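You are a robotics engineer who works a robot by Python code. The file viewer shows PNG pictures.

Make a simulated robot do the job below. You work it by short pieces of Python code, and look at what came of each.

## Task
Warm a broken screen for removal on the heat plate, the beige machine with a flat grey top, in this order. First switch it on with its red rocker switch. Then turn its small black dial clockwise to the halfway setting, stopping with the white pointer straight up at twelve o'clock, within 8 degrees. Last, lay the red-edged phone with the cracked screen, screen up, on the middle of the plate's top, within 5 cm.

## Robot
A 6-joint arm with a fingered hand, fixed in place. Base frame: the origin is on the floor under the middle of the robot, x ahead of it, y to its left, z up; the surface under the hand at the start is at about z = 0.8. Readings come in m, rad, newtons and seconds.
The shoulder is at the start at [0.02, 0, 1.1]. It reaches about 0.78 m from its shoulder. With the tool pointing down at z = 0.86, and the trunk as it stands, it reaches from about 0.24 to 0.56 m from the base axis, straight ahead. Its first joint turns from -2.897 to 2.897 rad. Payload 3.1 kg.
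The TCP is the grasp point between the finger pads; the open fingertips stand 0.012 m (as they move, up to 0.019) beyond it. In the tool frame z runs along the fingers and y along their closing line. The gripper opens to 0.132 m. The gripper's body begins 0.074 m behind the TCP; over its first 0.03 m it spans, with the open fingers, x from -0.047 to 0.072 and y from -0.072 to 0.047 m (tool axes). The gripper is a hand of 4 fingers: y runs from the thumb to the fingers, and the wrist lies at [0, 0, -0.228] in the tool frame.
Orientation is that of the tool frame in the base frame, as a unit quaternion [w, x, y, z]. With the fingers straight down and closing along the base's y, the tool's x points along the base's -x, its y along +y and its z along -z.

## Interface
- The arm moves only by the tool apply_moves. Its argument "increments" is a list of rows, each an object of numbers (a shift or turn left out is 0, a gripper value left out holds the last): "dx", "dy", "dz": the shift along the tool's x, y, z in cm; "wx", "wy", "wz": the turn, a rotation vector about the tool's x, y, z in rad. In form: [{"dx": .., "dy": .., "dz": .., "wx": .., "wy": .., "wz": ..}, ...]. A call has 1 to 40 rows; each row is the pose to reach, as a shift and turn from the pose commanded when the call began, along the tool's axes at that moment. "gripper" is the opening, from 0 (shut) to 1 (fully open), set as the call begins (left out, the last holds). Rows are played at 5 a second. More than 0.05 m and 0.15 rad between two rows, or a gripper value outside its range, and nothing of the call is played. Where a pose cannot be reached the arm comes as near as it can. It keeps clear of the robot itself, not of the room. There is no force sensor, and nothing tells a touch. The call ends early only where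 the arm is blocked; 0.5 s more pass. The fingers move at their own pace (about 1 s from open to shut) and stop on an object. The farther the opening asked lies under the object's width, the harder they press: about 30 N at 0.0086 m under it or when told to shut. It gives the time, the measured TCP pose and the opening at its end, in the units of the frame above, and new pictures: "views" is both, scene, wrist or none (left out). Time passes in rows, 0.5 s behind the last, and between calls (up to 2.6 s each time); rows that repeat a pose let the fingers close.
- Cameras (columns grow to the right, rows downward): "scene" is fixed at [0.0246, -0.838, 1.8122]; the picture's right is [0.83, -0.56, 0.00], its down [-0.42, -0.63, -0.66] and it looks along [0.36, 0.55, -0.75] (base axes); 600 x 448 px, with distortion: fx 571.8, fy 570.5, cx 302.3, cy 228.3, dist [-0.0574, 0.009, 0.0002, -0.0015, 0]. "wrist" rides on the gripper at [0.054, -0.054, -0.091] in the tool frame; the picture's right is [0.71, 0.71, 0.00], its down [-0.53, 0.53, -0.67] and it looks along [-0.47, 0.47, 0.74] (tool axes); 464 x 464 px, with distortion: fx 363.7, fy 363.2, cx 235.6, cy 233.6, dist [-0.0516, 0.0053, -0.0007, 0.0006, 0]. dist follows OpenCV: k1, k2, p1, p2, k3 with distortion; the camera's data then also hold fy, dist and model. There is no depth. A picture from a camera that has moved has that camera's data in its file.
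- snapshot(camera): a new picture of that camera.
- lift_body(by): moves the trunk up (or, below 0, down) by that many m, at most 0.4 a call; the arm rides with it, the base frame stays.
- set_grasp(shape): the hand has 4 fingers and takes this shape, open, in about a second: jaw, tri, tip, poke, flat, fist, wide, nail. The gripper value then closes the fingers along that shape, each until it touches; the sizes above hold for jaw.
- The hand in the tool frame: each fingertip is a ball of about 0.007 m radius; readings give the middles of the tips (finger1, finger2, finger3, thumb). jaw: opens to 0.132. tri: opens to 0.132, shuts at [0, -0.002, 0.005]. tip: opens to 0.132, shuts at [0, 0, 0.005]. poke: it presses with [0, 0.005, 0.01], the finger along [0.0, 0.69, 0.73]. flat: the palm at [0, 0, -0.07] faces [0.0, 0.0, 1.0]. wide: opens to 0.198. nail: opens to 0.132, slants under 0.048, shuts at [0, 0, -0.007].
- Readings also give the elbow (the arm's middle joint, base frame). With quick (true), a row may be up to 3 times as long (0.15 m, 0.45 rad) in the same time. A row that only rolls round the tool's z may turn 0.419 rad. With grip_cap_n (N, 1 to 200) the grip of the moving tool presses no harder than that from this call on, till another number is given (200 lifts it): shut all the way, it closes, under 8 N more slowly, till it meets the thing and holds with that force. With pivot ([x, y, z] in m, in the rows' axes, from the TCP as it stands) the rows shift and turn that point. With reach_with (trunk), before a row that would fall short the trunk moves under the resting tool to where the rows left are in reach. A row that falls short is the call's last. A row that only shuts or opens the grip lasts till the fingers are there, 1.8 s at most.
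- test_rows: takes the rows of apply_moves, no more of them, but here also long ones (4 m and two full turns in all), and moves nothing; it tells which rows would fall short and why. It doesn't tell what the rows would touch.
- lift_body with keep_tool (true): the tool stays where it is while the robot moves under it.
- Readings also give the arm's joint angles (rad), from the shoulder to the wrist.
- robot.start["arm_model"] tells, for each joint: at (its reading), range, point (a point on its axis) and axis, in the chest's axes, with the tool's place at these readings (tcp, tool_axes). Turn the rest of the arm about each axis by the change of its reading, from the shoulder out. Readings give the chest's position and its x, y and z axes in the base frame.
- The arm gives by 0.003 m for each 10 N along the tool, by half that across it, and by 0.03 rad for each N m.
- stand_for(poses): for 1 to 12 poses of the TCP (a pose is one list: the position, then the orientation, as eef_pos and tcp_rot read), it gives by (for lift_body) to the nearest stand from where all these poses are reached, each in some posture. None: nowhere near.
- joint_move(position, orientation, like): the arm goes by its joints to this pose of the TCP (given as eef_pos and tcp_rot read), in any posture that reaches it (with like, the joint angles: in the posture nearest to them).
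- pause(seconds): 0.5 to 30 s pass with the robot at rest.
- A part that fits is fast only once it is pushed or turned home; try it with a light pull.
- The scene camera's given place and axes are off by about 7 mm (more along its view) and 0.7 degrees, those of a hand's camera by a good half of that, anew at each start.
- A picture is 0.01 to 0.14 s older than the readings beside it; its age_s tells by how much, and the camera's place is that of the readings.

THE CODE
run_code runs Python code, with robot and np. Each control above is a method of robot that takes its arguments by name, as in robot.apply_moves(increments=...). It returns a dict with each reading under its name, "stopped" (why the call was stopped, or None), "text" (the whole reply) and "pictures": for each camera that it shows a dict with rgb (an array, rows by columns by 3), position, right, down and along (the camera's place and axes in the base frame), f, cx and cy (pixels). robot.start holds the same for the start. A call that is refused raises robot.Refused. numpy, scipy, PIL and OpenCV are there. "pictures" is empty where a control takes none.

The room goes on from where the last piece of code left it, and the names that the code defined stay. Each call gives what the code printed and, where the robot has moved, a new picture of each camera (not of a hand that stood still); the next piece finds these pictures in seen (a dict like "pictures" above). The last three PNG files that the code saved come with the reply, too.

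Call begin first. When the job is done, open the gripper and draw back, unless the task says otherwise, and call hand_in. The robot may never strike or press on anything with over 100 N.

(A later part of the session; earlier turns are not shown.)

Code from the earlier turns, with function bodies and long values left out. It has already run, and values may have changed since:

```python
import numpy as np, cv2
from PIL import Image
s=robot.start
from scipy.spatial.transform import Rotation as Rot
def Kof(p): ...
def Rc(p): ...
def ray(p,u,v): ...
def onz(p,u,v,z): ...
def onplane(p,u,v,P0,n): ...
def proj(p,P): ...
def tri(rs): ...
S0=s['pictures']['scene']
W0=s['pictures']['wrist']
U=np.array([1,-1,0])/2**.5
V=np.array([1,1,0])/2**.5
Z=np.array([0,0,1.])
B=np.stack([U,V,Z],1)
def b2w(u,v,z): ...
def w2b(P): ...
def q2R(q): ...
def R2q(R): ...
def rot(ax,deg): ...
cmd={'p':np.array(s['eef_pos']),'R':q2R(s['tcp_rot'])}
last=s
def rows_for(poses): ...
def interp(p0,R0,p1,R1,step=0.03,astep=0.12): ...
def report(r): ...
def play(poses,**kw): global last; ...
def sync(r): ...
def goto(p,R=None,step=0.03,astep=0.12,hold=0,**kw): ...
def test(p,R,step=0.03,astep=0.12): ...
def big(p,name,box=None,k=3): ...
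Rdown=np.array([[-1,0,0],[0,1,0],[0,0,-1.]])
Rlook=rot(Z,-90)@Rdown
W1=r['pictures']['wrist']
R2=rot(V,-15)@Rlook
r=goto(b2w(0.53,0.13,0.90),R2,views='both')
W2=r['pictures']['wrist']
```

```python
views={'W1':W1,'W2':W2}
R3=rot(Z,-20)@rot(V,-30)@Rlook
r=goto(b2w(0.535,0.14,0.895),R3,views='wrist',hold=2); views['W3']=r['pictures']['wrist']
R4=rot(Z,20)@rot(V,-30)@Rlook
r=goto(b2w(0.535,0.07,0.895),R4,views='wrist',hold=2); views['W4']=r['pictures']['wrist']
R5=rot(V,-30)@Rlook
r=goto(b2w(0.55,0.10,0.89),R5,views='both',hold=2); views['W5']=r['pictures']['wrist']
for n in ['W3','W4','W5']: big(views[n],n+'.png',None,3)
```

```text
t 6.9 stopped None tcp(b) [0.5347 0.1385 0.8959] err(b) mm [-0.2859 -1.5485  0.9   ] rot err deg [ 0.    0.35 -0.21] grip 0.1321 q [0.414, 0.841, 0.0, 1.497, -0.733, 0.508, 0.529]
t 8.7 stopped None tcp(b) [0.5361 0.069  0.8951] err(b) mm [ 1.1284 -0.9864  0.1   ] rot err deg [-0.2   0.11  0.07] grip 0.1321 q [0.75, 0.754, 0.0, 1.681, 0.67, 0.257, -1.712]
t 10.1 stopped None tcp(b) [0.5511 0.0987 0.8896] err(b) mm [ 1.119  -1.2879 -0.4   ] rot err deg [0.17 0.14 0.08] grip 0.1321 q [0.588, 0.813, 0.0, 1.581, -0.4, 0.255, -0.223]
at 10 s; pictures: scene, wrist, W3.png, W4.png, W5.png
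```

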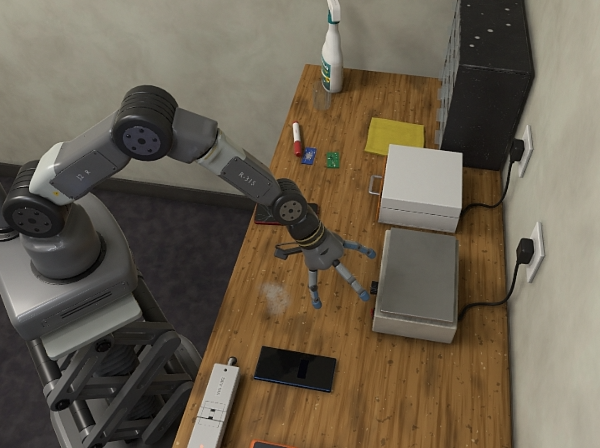

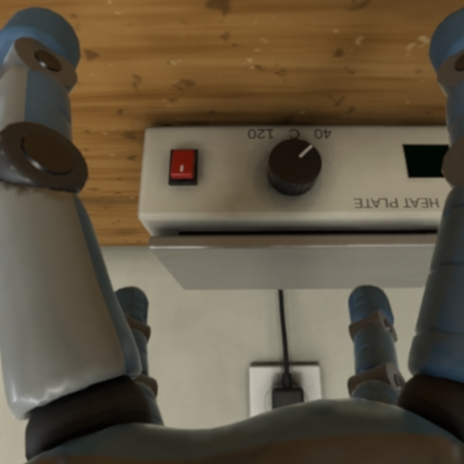

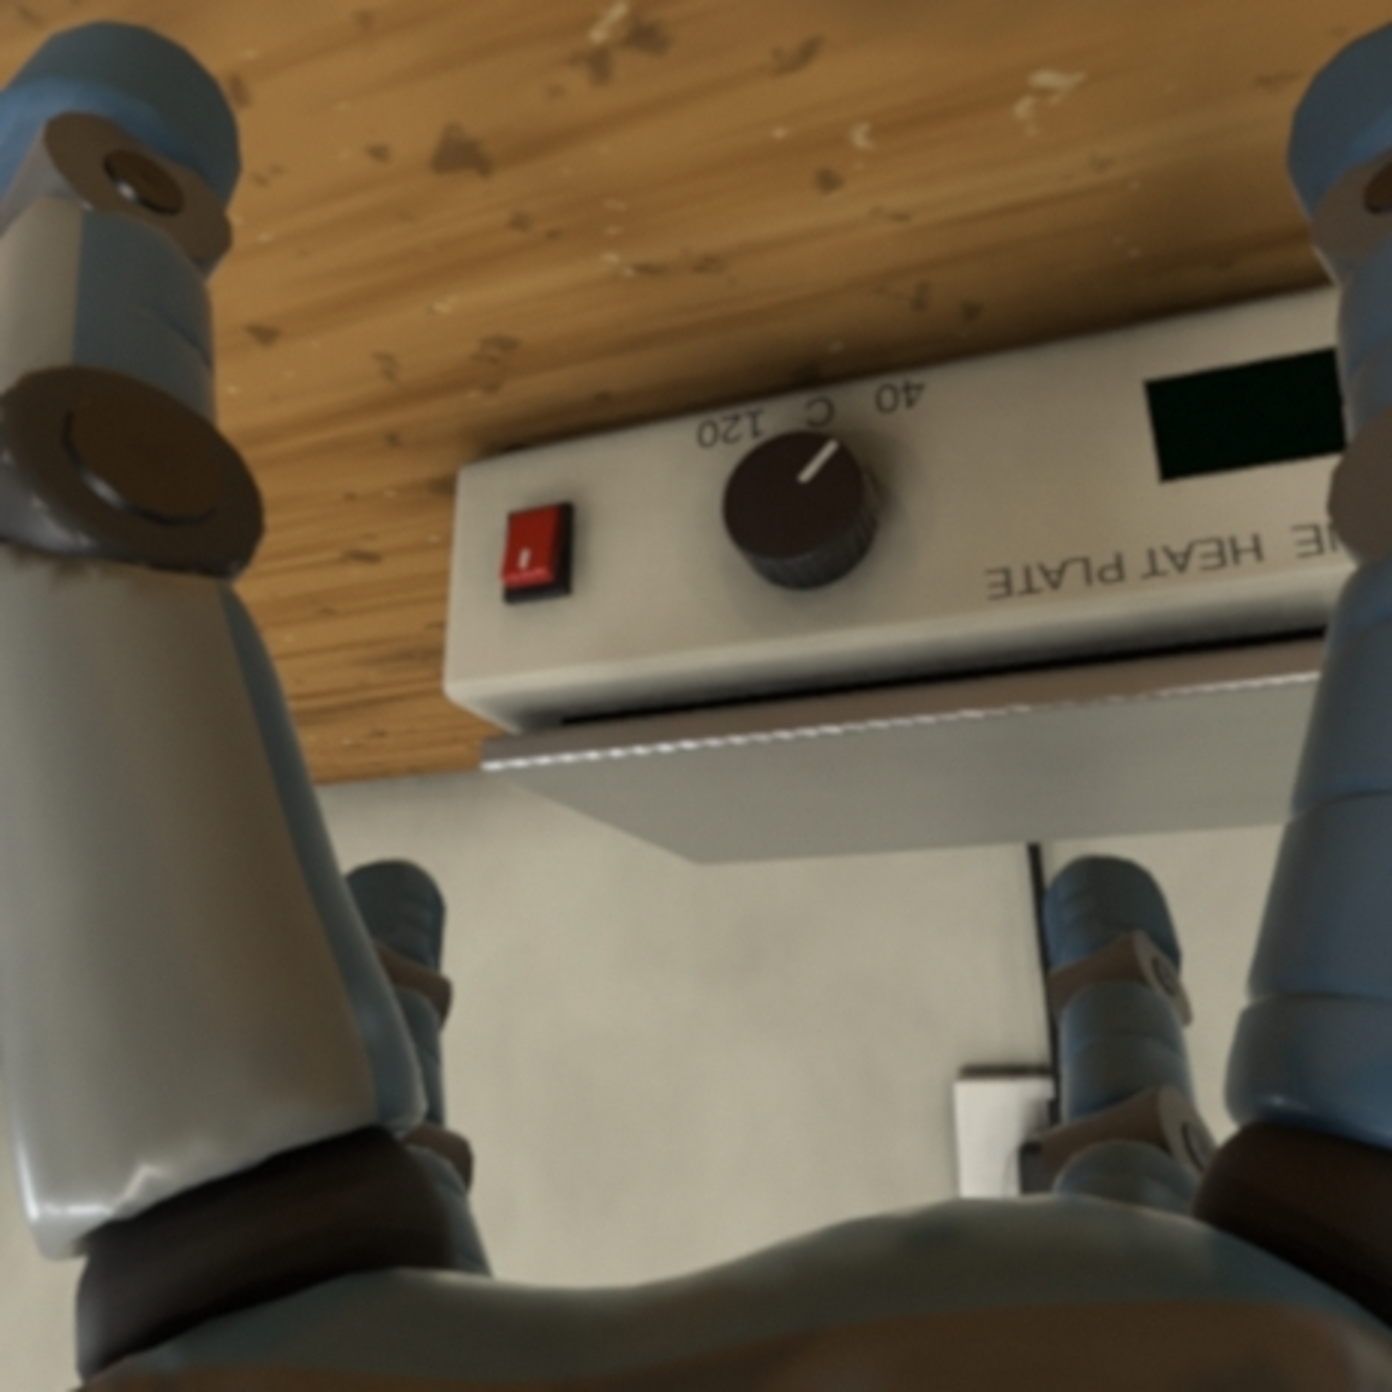

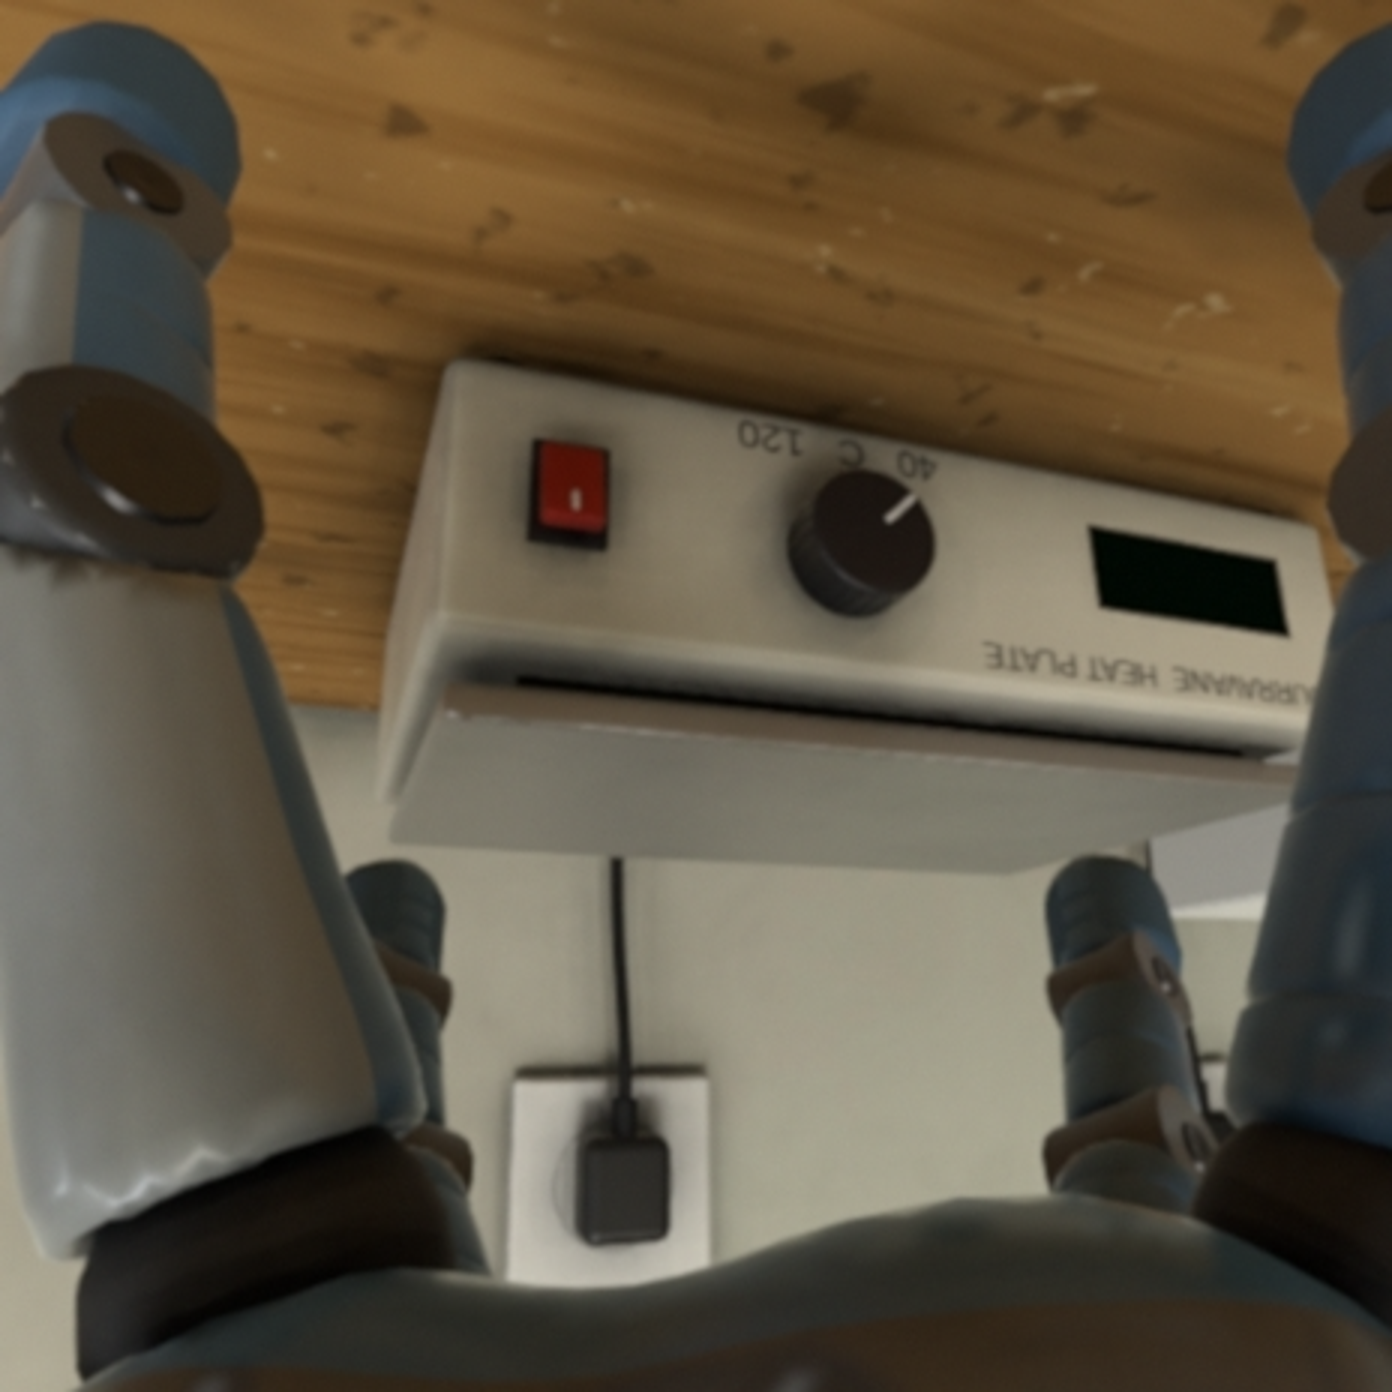

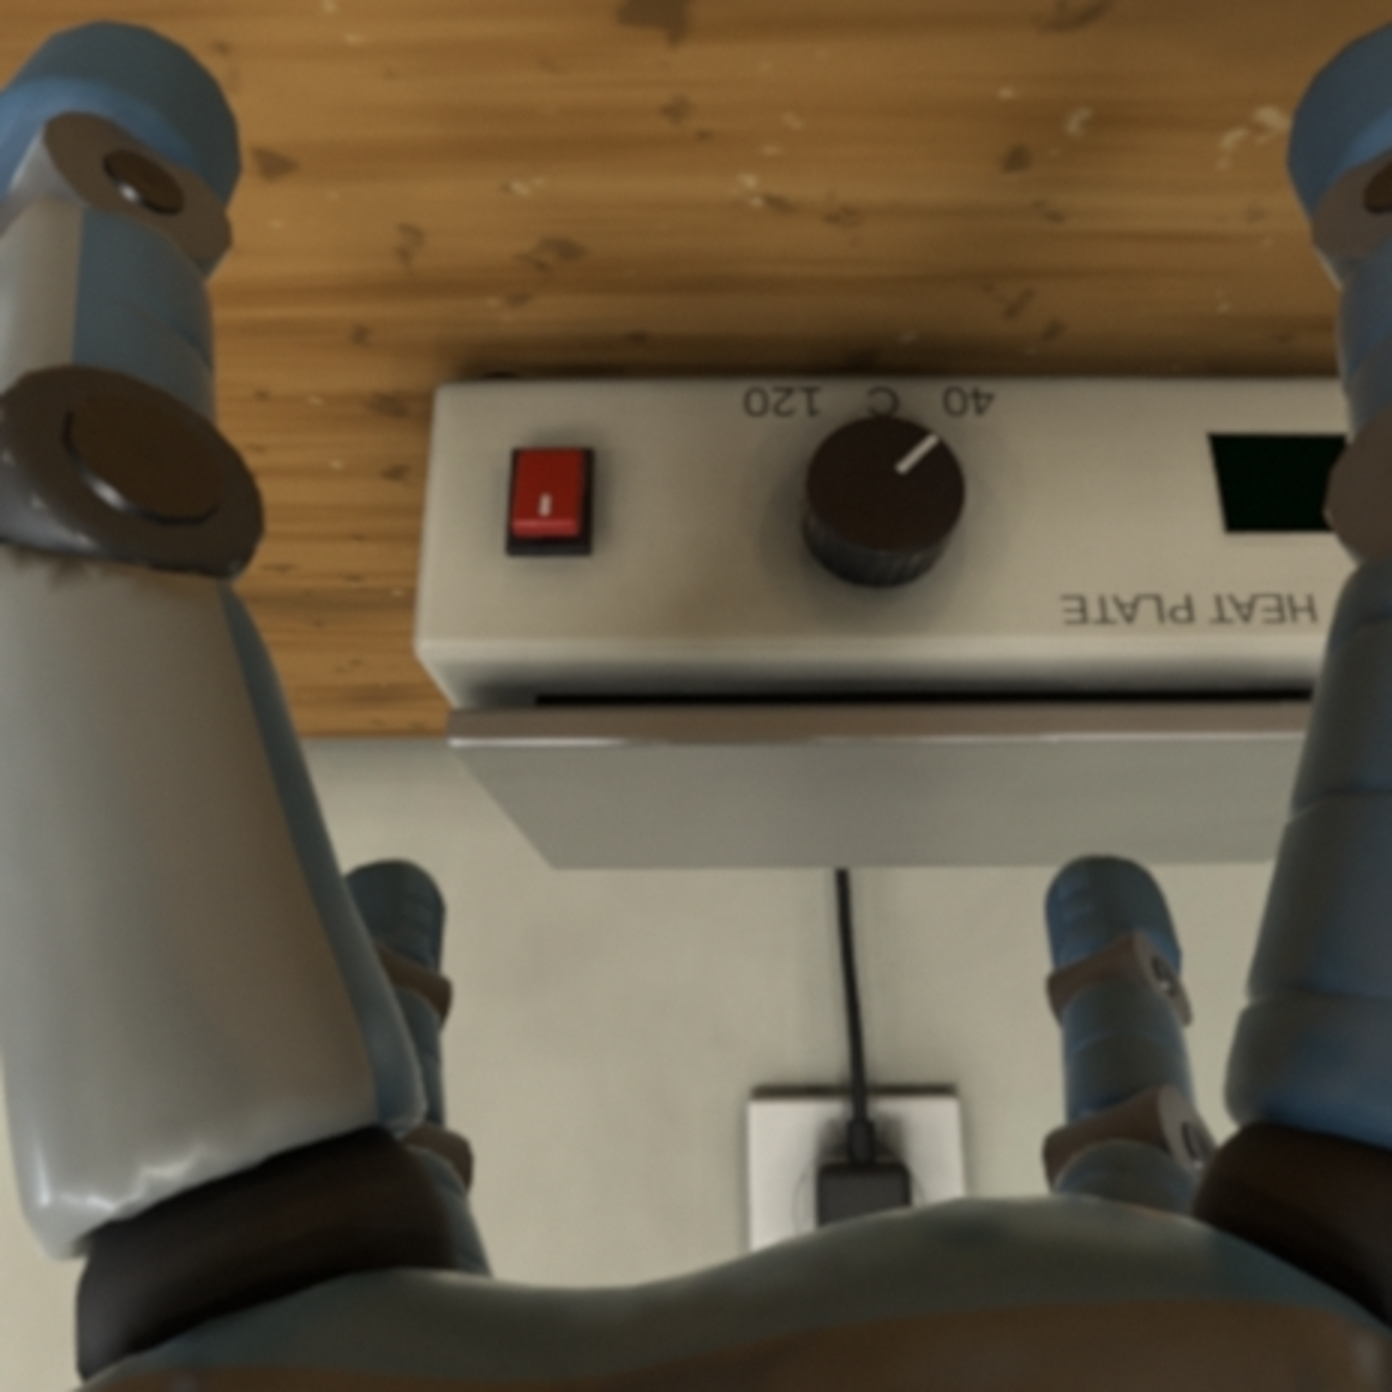

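```python
from scipy.optimize import least_squares
def px(n,X,Y):
    if n=='W1': return (110+(X+.5)/5-.5,190+(Y+.5)/5-.5)
    if n=='W2': return (463-((X+.5)/3-.5),463-((Y+.5)/3-.5))
    return ((X+.5)/3-.5,(Y+.5)/3-.5)
raw={
'I':dict(W1=(217,212),W2=(970,750),W3=(524,558),W4=(575,499),W5=(545,505)),
'pin':dict(W1=(546,171),W2=(663,785),W3=(803,479),W4=(888,521),W5=(900,470)),
'pout':dict(W1=(585,147),W2=(630,810),W3=(835,442),W4=(916,494),W5=(936,437)),
'dBR':dict(W1=(870,170),W2=(377,803),W3=(1144,381),W4=(1088,526),W5=(1208,434)),
'dTR':dict(W1=(882,242),W2=(360,724),W3=(1161,482),W4=(1101,605),W5=(1226,532)),
'dBL':dict(W1=(1170,168),W2=(109,802),W4=(1275,561)),
'dTL':dict(W1=(1192,239),W2=(81,725),W4=(1290,637)),
'topFR':dict(W1=(93,438),W3=(482,767),W4=(444,713),W5=(449,743)),
'topBR':dict(W2=(932,344),W3=(699,863),W4=(389,841),W5=(555,869)),
't1':dict(W2=(893,1160),W3=(461,152),W4=(835,98)),
't2':dict(W2=(605,1097),W3=(779,133),W5=(1007,93)),
't3':dict(W2=(542,1073),W3=(860,134),W4=(1090,270),W5=(1078,121)),
't4':dict(W2=(584,1041),W3=(827,180),W4=(1033,286),W5=(1017,158)),
't5':dict(W2=(799,1019),W3=(612,262),W4=(824,253),W5=(748,182)),
't6':dict(W2=(983,1016),W4=(628,205),W5=(520,187)),
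't7':dict(W2=(867,1080),W3=(519,221),W4=(800,180),W5=(677,109)),
't8':dict(W3=(260,334),W4=(405,122),W5=(272,162)),
'bzTL':dict(W1=(259,262),W2=(931,706),W3=(571,594),W4=(607,550),W5=(591,555)),
'bzTR':dict(W1=(176,263),W2=(1004,705),W3=(505,603),W4=(528,541),W5=(506,555)),
'redBL':dict(W1=(255,183),W2=(933,790),W3=(558,505),W4=(604,449),W5=(583,450)),
'redBR':dict(W1=(196,183),W2=(991,790),W3=(511,512),W4=(541,441),W5=(518,450)),
'redTL':dict(W2=(943,737),W3=(550,570),W4=(603,518),W5=(578,522)),
'redTR':dict(W2=(1000,737),W3=(502,577),W4=(539,512),W5=(513,522)),
}
obs={k:{n:px(n,*xy) for n,xy in d.items()} for k,d in raw.items()}
def corr(p,he,dv=np.zeros(6)):
    q=dict(p); R=Rc(p)
    q['position']=p['position']+R@he[:3]+dv[:3]
    R2_=Rot.from_rotvec(dv[3:]).as_matrix()@R@Rot.from_rotvec(he[3:]).as_matrix()
    q['right'],q['down'],q['along']=R2_[:,0],R2_[:,1],R2_[:,2]
    return q
def BA(obs,views,verbose=True):
    names=list(obs);vn=list(views)
    P0=np.array([tri([ray(views[n],*uv) for n,uv in obs[k].items()])[0] for k in names])
    def unpack(x): return x[:6],x[6:6+6*len(vn)].reshape(-1,6),x[6+6*len(vn):].reshape(-1,3)
    def f(x):
        he,dv,P=unpack(x); res=[he[:3]/0.003,he[3:]/0.006,(dv[:,:3]/0.0005).ravel(),(dv[:,3:]/0.002).ravel()]
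        for j,n in enumerate(vn):
            idx=[i for i,k in enumerate(names) if n in obs[k]]
            if not idx: continue
            res.append(((proj(corr(views[n],he,dv[j]),P[idx])-np.array([obs[names[i]][n] for i in idx]))/0.5).ravel())
        return np.concatenate(res)
    sol=least_squares(f,np.concatenate([np.zeros(6+6*len(vn)),P0.ravel()]),x_scale=1e-3,loss='soft_l1')
    he,dv,P=unpack(sol.x)
    cov=np.linalg.inv(sol.jac.T@sol.jac); sd=np.sqrt(np.diag(cov))
    if verbose:
        print('he',he[:3]*1000,np.degrees(he[3:]),'sd',sd[:3]*1000,np.degrees(sd[3:6]),'rms',np.sqrt(np.mean(sol.fun**2)))
        print(dv*1000)
        for k,a,b,sdd in zip(names,P0,P,sd[6+6*len(vn):].reshape(-1,3)): print(k,w2b(a),w2b(b),sdd*1000)
    return he,dict(zip(vn,dv)),dict(zip(names,P))
he,dvs,PT=BA(obs,views)
```

```text
he [-3.4908 -0.3655 -1.063 ] [-0.126  -0.0036  0.0473] sd [1.6229 2.0241 1.8508] [0.2239 0.2175 0.2704] rms 0.5861091794719564
[[-0.026  -0.039   0.0668  0.1112 -0.5463 -0.8393]
 [ 0.0312 -0.0336  0.1959 -1.7986  0.2071  0.4137]
 [ 0.1092  0.0993  0.046  -0.5631 -0.5454  0.9621]
 [ 0.3859  0.1624 -0.8321  1.0922  0.4473  1.0325]
 [-0.7585 -0.1923  0.1393  0.2179  0.9769 -2.1952]]
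I [0.6135 0.0712 0.8355] [0.6136 0.0672 0.8354] [1.3719 1.4031 2.2238]
pin [0.605  0.1336 0.8335] [0.6058 0.1301 0.8328] [1.3288 1.3901 2.2668]
pout [0.6047 0.1403 0.8269] [0.6055 0.1368 0.8263] [1.3221 1.4064 2.3119]
dBR [0.6186 0.1959 0.8174] [0.62   0.1931 0.8164] [1.4387 1.5135 2.4544]
dTR [0.6184 0.1961 0.8384] [0.6197 0.1933 0.8377] [1.4279 1.4995 2.3158]
dBL [0.6197 0.2561 0.8161] [0.6204 0.2532 0.816 ] [1.7736 1.7129 2.665 ]
dTL [0.6188 0.2554 0.8376] [0.6195 0.2525 0.8376] [1.711  1.6915 2.4939]
topFR [0.6337 0.0519 0.8743] [0.6336 0.048  0.8743] [1.3789 1.4501 2.0218]
topBR [0.7736 0.0523 0.8737] [0.7741 0.0484 0.874 ] [2.084  2.5564 2.2009]
t1 [0.5461 0.0935 0.797 ] [0.5457 0.0902 0.7968] [1.5224 1.4691 2.4756]
t2 [0.5567 0.1436 0.8008] [0.5586 0.1401 0.7979] [1.419  1.5397 2.5267]
t3 [0.5634 0.1554 0.7984] [0.5638 0.1522 0.7974] [1.3776 1.5321 2.5151]
t4 [0.571  0.1482 0.7982] [0.5713 0.1449 0.7974] [1.3721 1.5018 2.5029]
t5 [0.5766 0.1069 0.7981] [0.5766 0.1032 0.7976] [1.4158 1.4326 2.4755]
t6 [0.5794 0.0703 0.7955] [0.5778 0.0665 0.7969] [1.5754 1.4812 2.524 ]
t7 [0.5626 0.0957 0.7976] [0.5623 0.092  0.7973] [1.4631 1.4369 2.4607]
t8 [0.5722 0.0318 0.7976] [0.5707 0.0284 0.7981] [1.6095 1.4601 2.4713]
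bzTL [0.6198 0.0791 0.8423] [0.6199 0.0752 0.8422] [1.3567 1.396  2.1889]
bzTR [0.6199 0.0636 0.8424] [0.6198 0.0597 0.8424] [1.378  1.4161 2.1868]
redBL [0.6167 0.0767 0.8224] [0.6166 0.073  0.8223] [1.3985 1.4698 2.3273]
redBR [0.6177 0.0644 0.8218] [0.6177 0.0607 0.8217] [1.4132 1.4591 2.3285]
redTL [0.6148 0.0768 0.8383] [0.6145 0.073  0.8383] [1.3682 1.4043 2.2118]
redTR [0.616  0.0648 0.8378] [0.6156 0.061  0.8379] [1.404  1.4815 2.2267]
at 10 s; pictures: none, as the robot has not moved
```

```python
r=goto(b2w(0.50,0.12,0.98),Rlook,views='none')
r=robot.set_grasp(shape='poke'); print(r['text'])
a=robot.snapshot(camera='wrist'); b=robot.snapshot(camera='scene')
big(a['pictures']['wrist'],'a.png',None,2); big(b['pictures']['scene'],'b.png',(230,100,400,290),6)
Wpoke=a['pictures']['wrist']; pokeR=r
```

```text
t 11.5 stopped None tcp(b) [0.5012 0.1189 0.981 ] err(b) mm [ 1.1973 -1.0646  1.    ] rot err deg [-0.16  0.16  0.16] grip 0.1321 q [0.576, 0.846, 0.0, 1.023, 0.005, 1.272, -0.576]
t: 13.1
eef_pos: [0.4382, -0.2707, 0.9809]
tcp_rot: [0.0, 0.708, 0.706, 0.003]
grip_width: 0.0
shape: poke
fingertips: [[0.0186, 0.0003, -0.0251], [0.0008, 0.0176, -0.0251], [-0.0156, -0.0008, -0.0256], [0.0003, 0.0032, 0.0037]]
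joint angles: [0.578, 0.845, 0.0, 1.025, 0.005, 1.269, -0.576]
elbow: [0.2089, -0.1247, 1.2574]
trunk travel left (down, up): [-0.225, 0.161]
chest position: [0.0008, -0.0003, 1.1]
chest axes: [[1.0, 0.0, -0.0012], [0.0, 1.0, 0.0], [0.0012, 0.0, 1.0]]
at 13 s; pictures: scene, wrist, a.png, b.png
```

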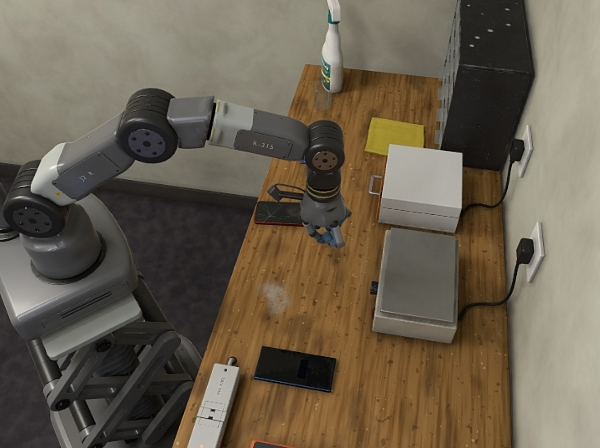

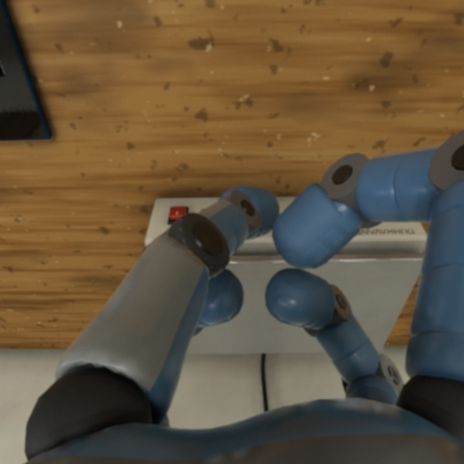

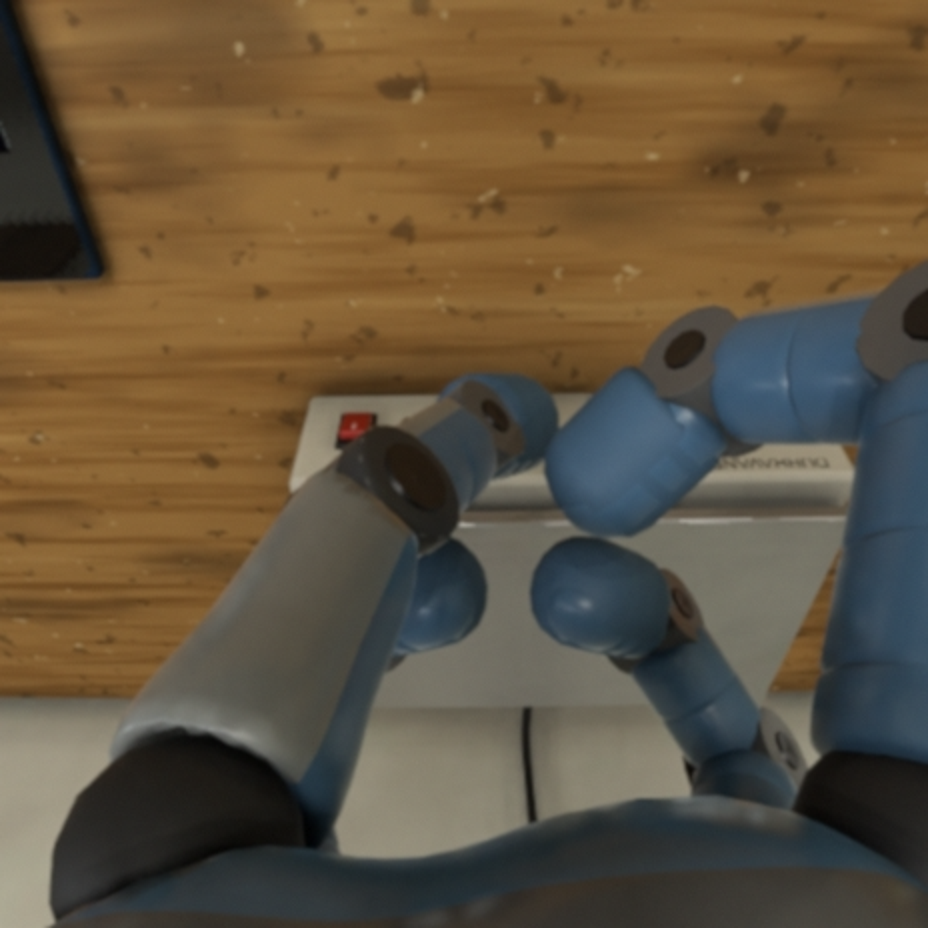

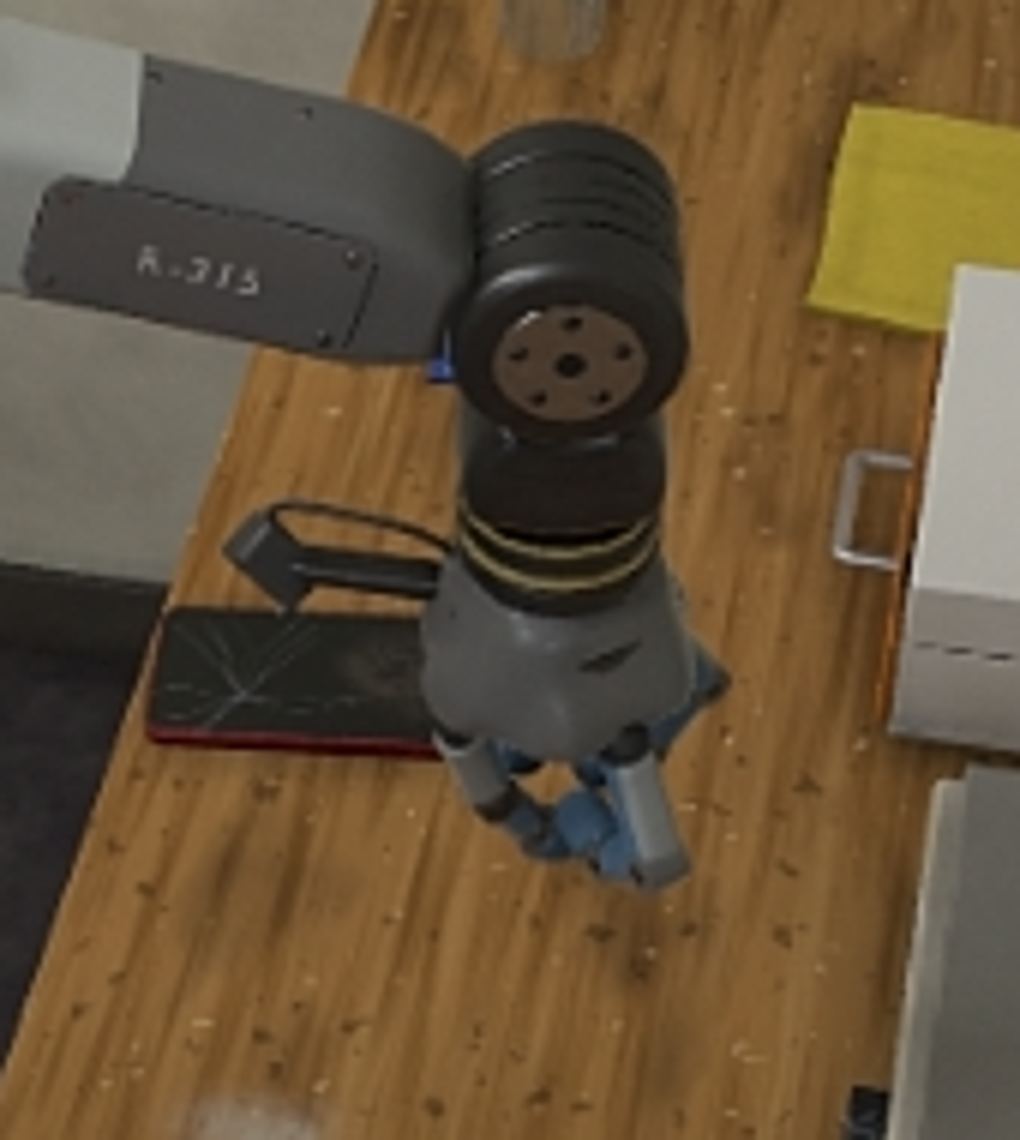

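```python
am=s['arm_model']; q0=np.array(am['at']); PTS=np.array(am['point']); AX=np.array(am['axis']); RNG=np.array(am['range'])
def fk(q,chest=np.array([0.001,0,1.1]),allp=False):
    R=np.eye(3);t=np.zeros(3);pts=[]
    for i in range(7):
        pts.append(R@PTS[i]+t)
        if i==2: continue
        Ri=Rot.from_rotvec(AX[i]/np.linalg.norm(AX[i])*(q[i]-q0[i])).as_matrix()
        t=t+R@(PTS[i]-Ri@PTS[i]);R=R@Ri
    C=np.array([[1,0,-0.0012],[0,1,0],[0.0012,0,1.]]).T
    p=C@(R@np.array(am['tcp'])+t)+chest; Rt=C@R@np.array(am['tool_axes']).T
    if allp: return p,Rt,[C@x+chest for x in pts]
    return p,Rt
def ik(p,R,qi,chest=np.array([0.001,0,1.1])):
    def f(q):
        a,b=fk(q,chest); return np.concatenate([a-p,0.3*Rot.from_matrix(R.T@b).as_rotvec(),[q[2]]])
    so=least_squares(f,np.array(qi,float)); return so.x,np.linalg.norm(so.fun)
print(fk(pokeR['joint angles'])[0],pokeR['eef_pos'])
def Rside(pitch,roll=0,yaw=0):
    z=U*np.cos(np.radians(pitch))-Z*np.sin(np.radians(pitch)); a=U*np.sin(np.radians(pitch))+Z*np.cos(np.radians(pitch)); b=np.cross(z,a)
    R=np.stack([(a+b)/2**.5,(b-a)/2**.5,z],1)
    return rot(Z,yaw)@R@rot([0,0,1],roll)
for roll in [-90,-45,0,45,90]:
    q,e=ik(b2w(0.606,0.066,0.837),Rside(28,roll),[0.6,0.9,0,1.7,0.3,-0.5,2.5]); print('rocker',roll,q,e)
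for roll in [-45,0,45]:
  for th in [-34,0,34]:
    q,e=ik(b2w(0.605,0.125,0.837),rot(U,th)@Rside(10,roll),[0.5,0.9,0,1.7,0.3,-0.9,2.5]); print('dial',roll,th,q,e,w2b(fk(q,allp=True)[2][5]))
# dial circle in the front plane
for n in ['W3','W4','W5']:
    p=corr(views[n],he,dvs[n])
    pts={'W3':[(724,510),(800,433),(871,487),(790,558)],'W4':[(812,520),(868,471),(934,545),(875,597)],'W5':[(807,485),(885,418),(964,490),(885,558)]}[n]
    print(n,[w2b(onplane(p,*px(n,*xy),b2w(0.6057,0,0),U)) for xy in pts])
```

```text
[ 0.4361 -0.271   0.9823] [0.4382, -0.2707, 0.9809]
rocker -90 [ 0.6517  1.1453  0.      1.6227  0.1811 -0.7134  0.7105] 3.043432726908406e-12
rocker -45 [ 0.6516  1.1453 -0.      1.6227  0.1812 -0.7134  1.4958] 1.855159156551214e-14
rocker 0 [ 0.6516  1.1453 -0.      1.6227  0.1813 -0.7133  2.2811] 1.0174699595927002e-13
rocker 45 [ 0.6516  1.1452 -0.      1.6226  0.1813 -0.7132  3.0665] 4.213195377833767e-11
rocker 90 [ 0.6516  1.1451  0.      1.6227  0.1812 -0.7132  3.852 ] 9.164469540902831e-10
dial -45 -34 [ 0.4356  1.3888  0.      1.4461  0.4883 -1.1526  0.8262] 4.893838903700658e-09 [0.3806 0.1472 0.8698]
dial -45 0 [ 0.4899  1.3541  0.      1.5059  0.323  -1.1283  1.4807] 9.824956524995648e-11 [0.3806 0.1251 0.8765]
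dial -45 34 [ 0.546   1.3692  0.      1.5154  0.1516 -1.1725  2.1321] 4.827398743485865e-10 [0.3806 0.1029 0.8698]
dial 0 -34 [ 0.4356  1.3887  0.      1.446   0.4884 -1.1525  1.6116] 5.073350907846987e-10 [0.3806 0.1472 0.8698]
dial 0 0 [ 0.4898  1.354  -0.      1.5059  0.3231 -1.1282  2.2661] 7.20407545462132e-11 [0.3806 0.1251 0.8766]
dial 0 34 [ 0.546   1.3691 -0.      1.5155  0.1516 -1.1725  2.9175] 2.835296482931024e-10 [0.3806 0.1029 0.8698]
dial 45 -34 [ 0.4355  1.3887 -0.      1.446   0.4885 -1.1525  2.397 ] 4.2526969816743375e-10 [0.3806 0.1472 0.8698]
dial 45 0 [ 0.4898  1.3539 -0.      1.506   0.3231 -1.1282  3.0515] 1.0779155286615024e-10 [0.3806 0.1251 0.8766]
dial 45 34 [ 0.546   1.369  -0.      1.5156  0.1516 -1.1725  3.7029] 1.646644963228859e-10 [0.3806 0.1029 0.8698]
W3 [array([0.6057, 0.1146, 0.8365]), array([0.6057, 0.13  , 0.8228]), array([0.6057, 0.143 , 0.8369]), array([0.6057, 0.1273, 0.8487])]
W4 [array([0.6057, 0.1129, 0.8361]), array([0.6057, 0.126 , 0.8226]), array([0.6057, 0.1404, 0.837 ]), array([0.6057, 0.126 , 0.8506])]
W5 [array([0.6057, 0.1137, 0.8359]), array([0.6057, 0.1279, 0.8225]), array([0.6057, 0.1409, 0.8369]), array([0.6057, 0.1265, 0.8499])]
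at 13 s; pictures: none, as the robot has not moved
```

```python
def overlay(p,r,he,name,k=3,extra=(),box=None,rad=0.007):
    pc=corr(p,he); im=cv2.resize(p['rgb'],None,fx=k,fy=k,interpolation=cv2.INTER_CUBIC)
    P=np.array(r['eef_pos']);R=q2R(r['tcp_rot'])
    for t in r['fingertips']:
        X=P+R@np.array(t); uv=proj(pc,X)[0]; d=(X-pc['position'])@pc['along']
        cv2.circle(im,tuple(int(round((c+.5)*k-.5)) for c in uv),int(rad/d*p['f']*k),(0,255,0),1)
    for X in extra:
        uv=proj(pc,X)[0]; cv2.circle(im,tuple(int(round((c+.5)*k-.5)) for c in uv),2,(255,255,0),-1)
    if box is not None: im=im[box[1]*k:box[3]*k,box[0]*k:box[2]*k]
    Image.fromarray(im).save(name)
overlay(Wpoke,pokeR,he,'o1.png',4,extra=PT.values(),box=(140,130,440,380))
he2=he.copy(); he2[0]=-0.0053
overlay(Wpoke,pokeR,he2,'o2.png',4,box=(140,130,440,380))
Rp=Rside(28,0)
q,e=ik(b2w(0.55,0.066,0.95),Rp,[0.6,0.9,0,1.7,0.3,-0.5,2.3]);print(q,e)
```

```text
[ 0.6294  0.6872  0.      2.0453  0.2202 -0.6803  2.2572] 1.436489317645561e-14
at 13 s; pictures: o1.png, o2.png
```

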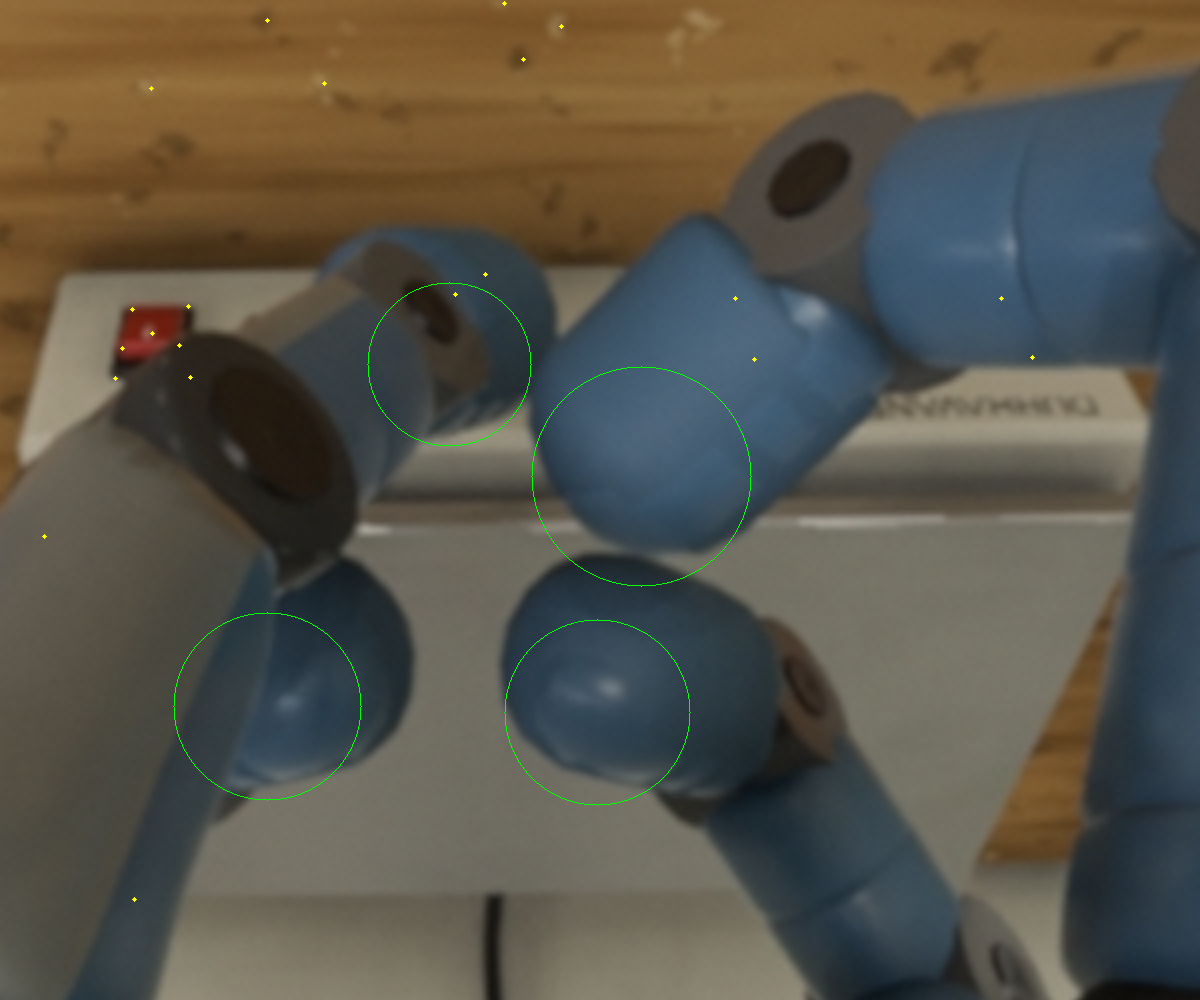

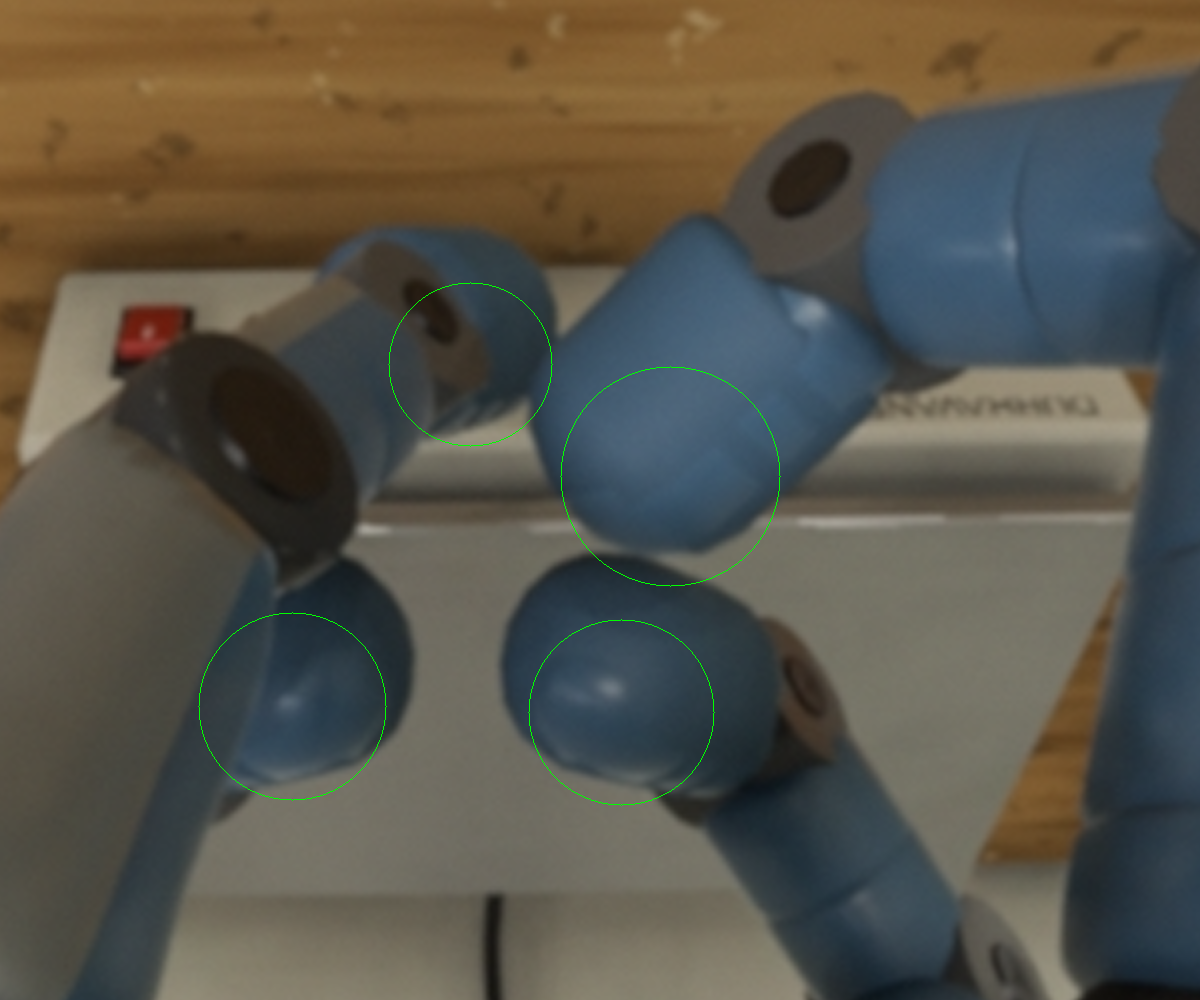

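```python
def jmove(p,R,qi):
    global last
    q,e=ik(p,R,qi); print('ik',q,e)
    r=robot.joint_move(position=[float(x) for x in p],orientation=R2q(R),like=[float(x) for x in q])
    cmd['p']=np.array(p,float);cmd['R']=R.copy(); last=r; report(r)
    if r['stopped']: print(r['text']); sync(r)
    return r
r=jmove(b2w(0.56,0.10,0.98),Rp,[0.6,0.7,0,2.0,0.3,-0.6,2.3])
r=goto(b2w(0.565,0.066,0.87),Rp,views='both',hold=2)
print(r['text'])
views['W6']=r['pictures']['wrist']; r6=r
overlay(views['W6'],r,he,'o1.png',3,extra=PT.values())
```

```text
ik [ 0.539   0.6299  0.      1.979   0.4073 -0.5753  2.126 ] 1.6548660600679638e-10
t 16.2 stopped None tcp(b) [0.5602 0.0998 0.98  ] err(b) mm [ 0.17   -0.1565  0.    ] rot err deg [ 0.   -0.06 -0.07] grip 0.0 q [0.543, 0.623, 0.0, 1.984, 0.4, -0.574, 2.131]
t 17.6 stopped None tcp(b) [0.5665 0.066  0.8691] err(b) mm [ 1.534   0.0438 -0.9   ] rot err deg [ 0.06 -0.06 -0.14] grip 0.0 q [0.641, 0.97, 0.0, 1.887, 0.176, -0.801, 2.3]
t: 17.6
eef_pos: [0.4473, -0.3539, 0.8691]
tcp_rot: [0.0, 0.607, -0.605, 0.515]
grip_width: 0.0
shape: poke
fingertips: [[0.0199, -0.0002, -0.0254], [0.0002, 0.0192, -0.0268], [-0.0192, 0.0, -0.027], [0.0002, 0.0, 0.0053]]
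joint angles: [0.641, 0.97, 0.0, 1.887, 0.176, -0.801, 2.3]
elbow: [0.2185, -0.1468, 1.23]
joints allow a turn about the tool's z of: [0.698, -5.236]
trunk travel left (down, up): [-0.225, 0.161]
chest position: [0.0005, -0.0002, 1.1001]
chest axes: [[1.0, 0.0, -0.001], [0.0, 1.0, -0.0001], [0.001, 0.0001, 1.0]]
at 18 s; pictures: scene, wrist, o1.png
```

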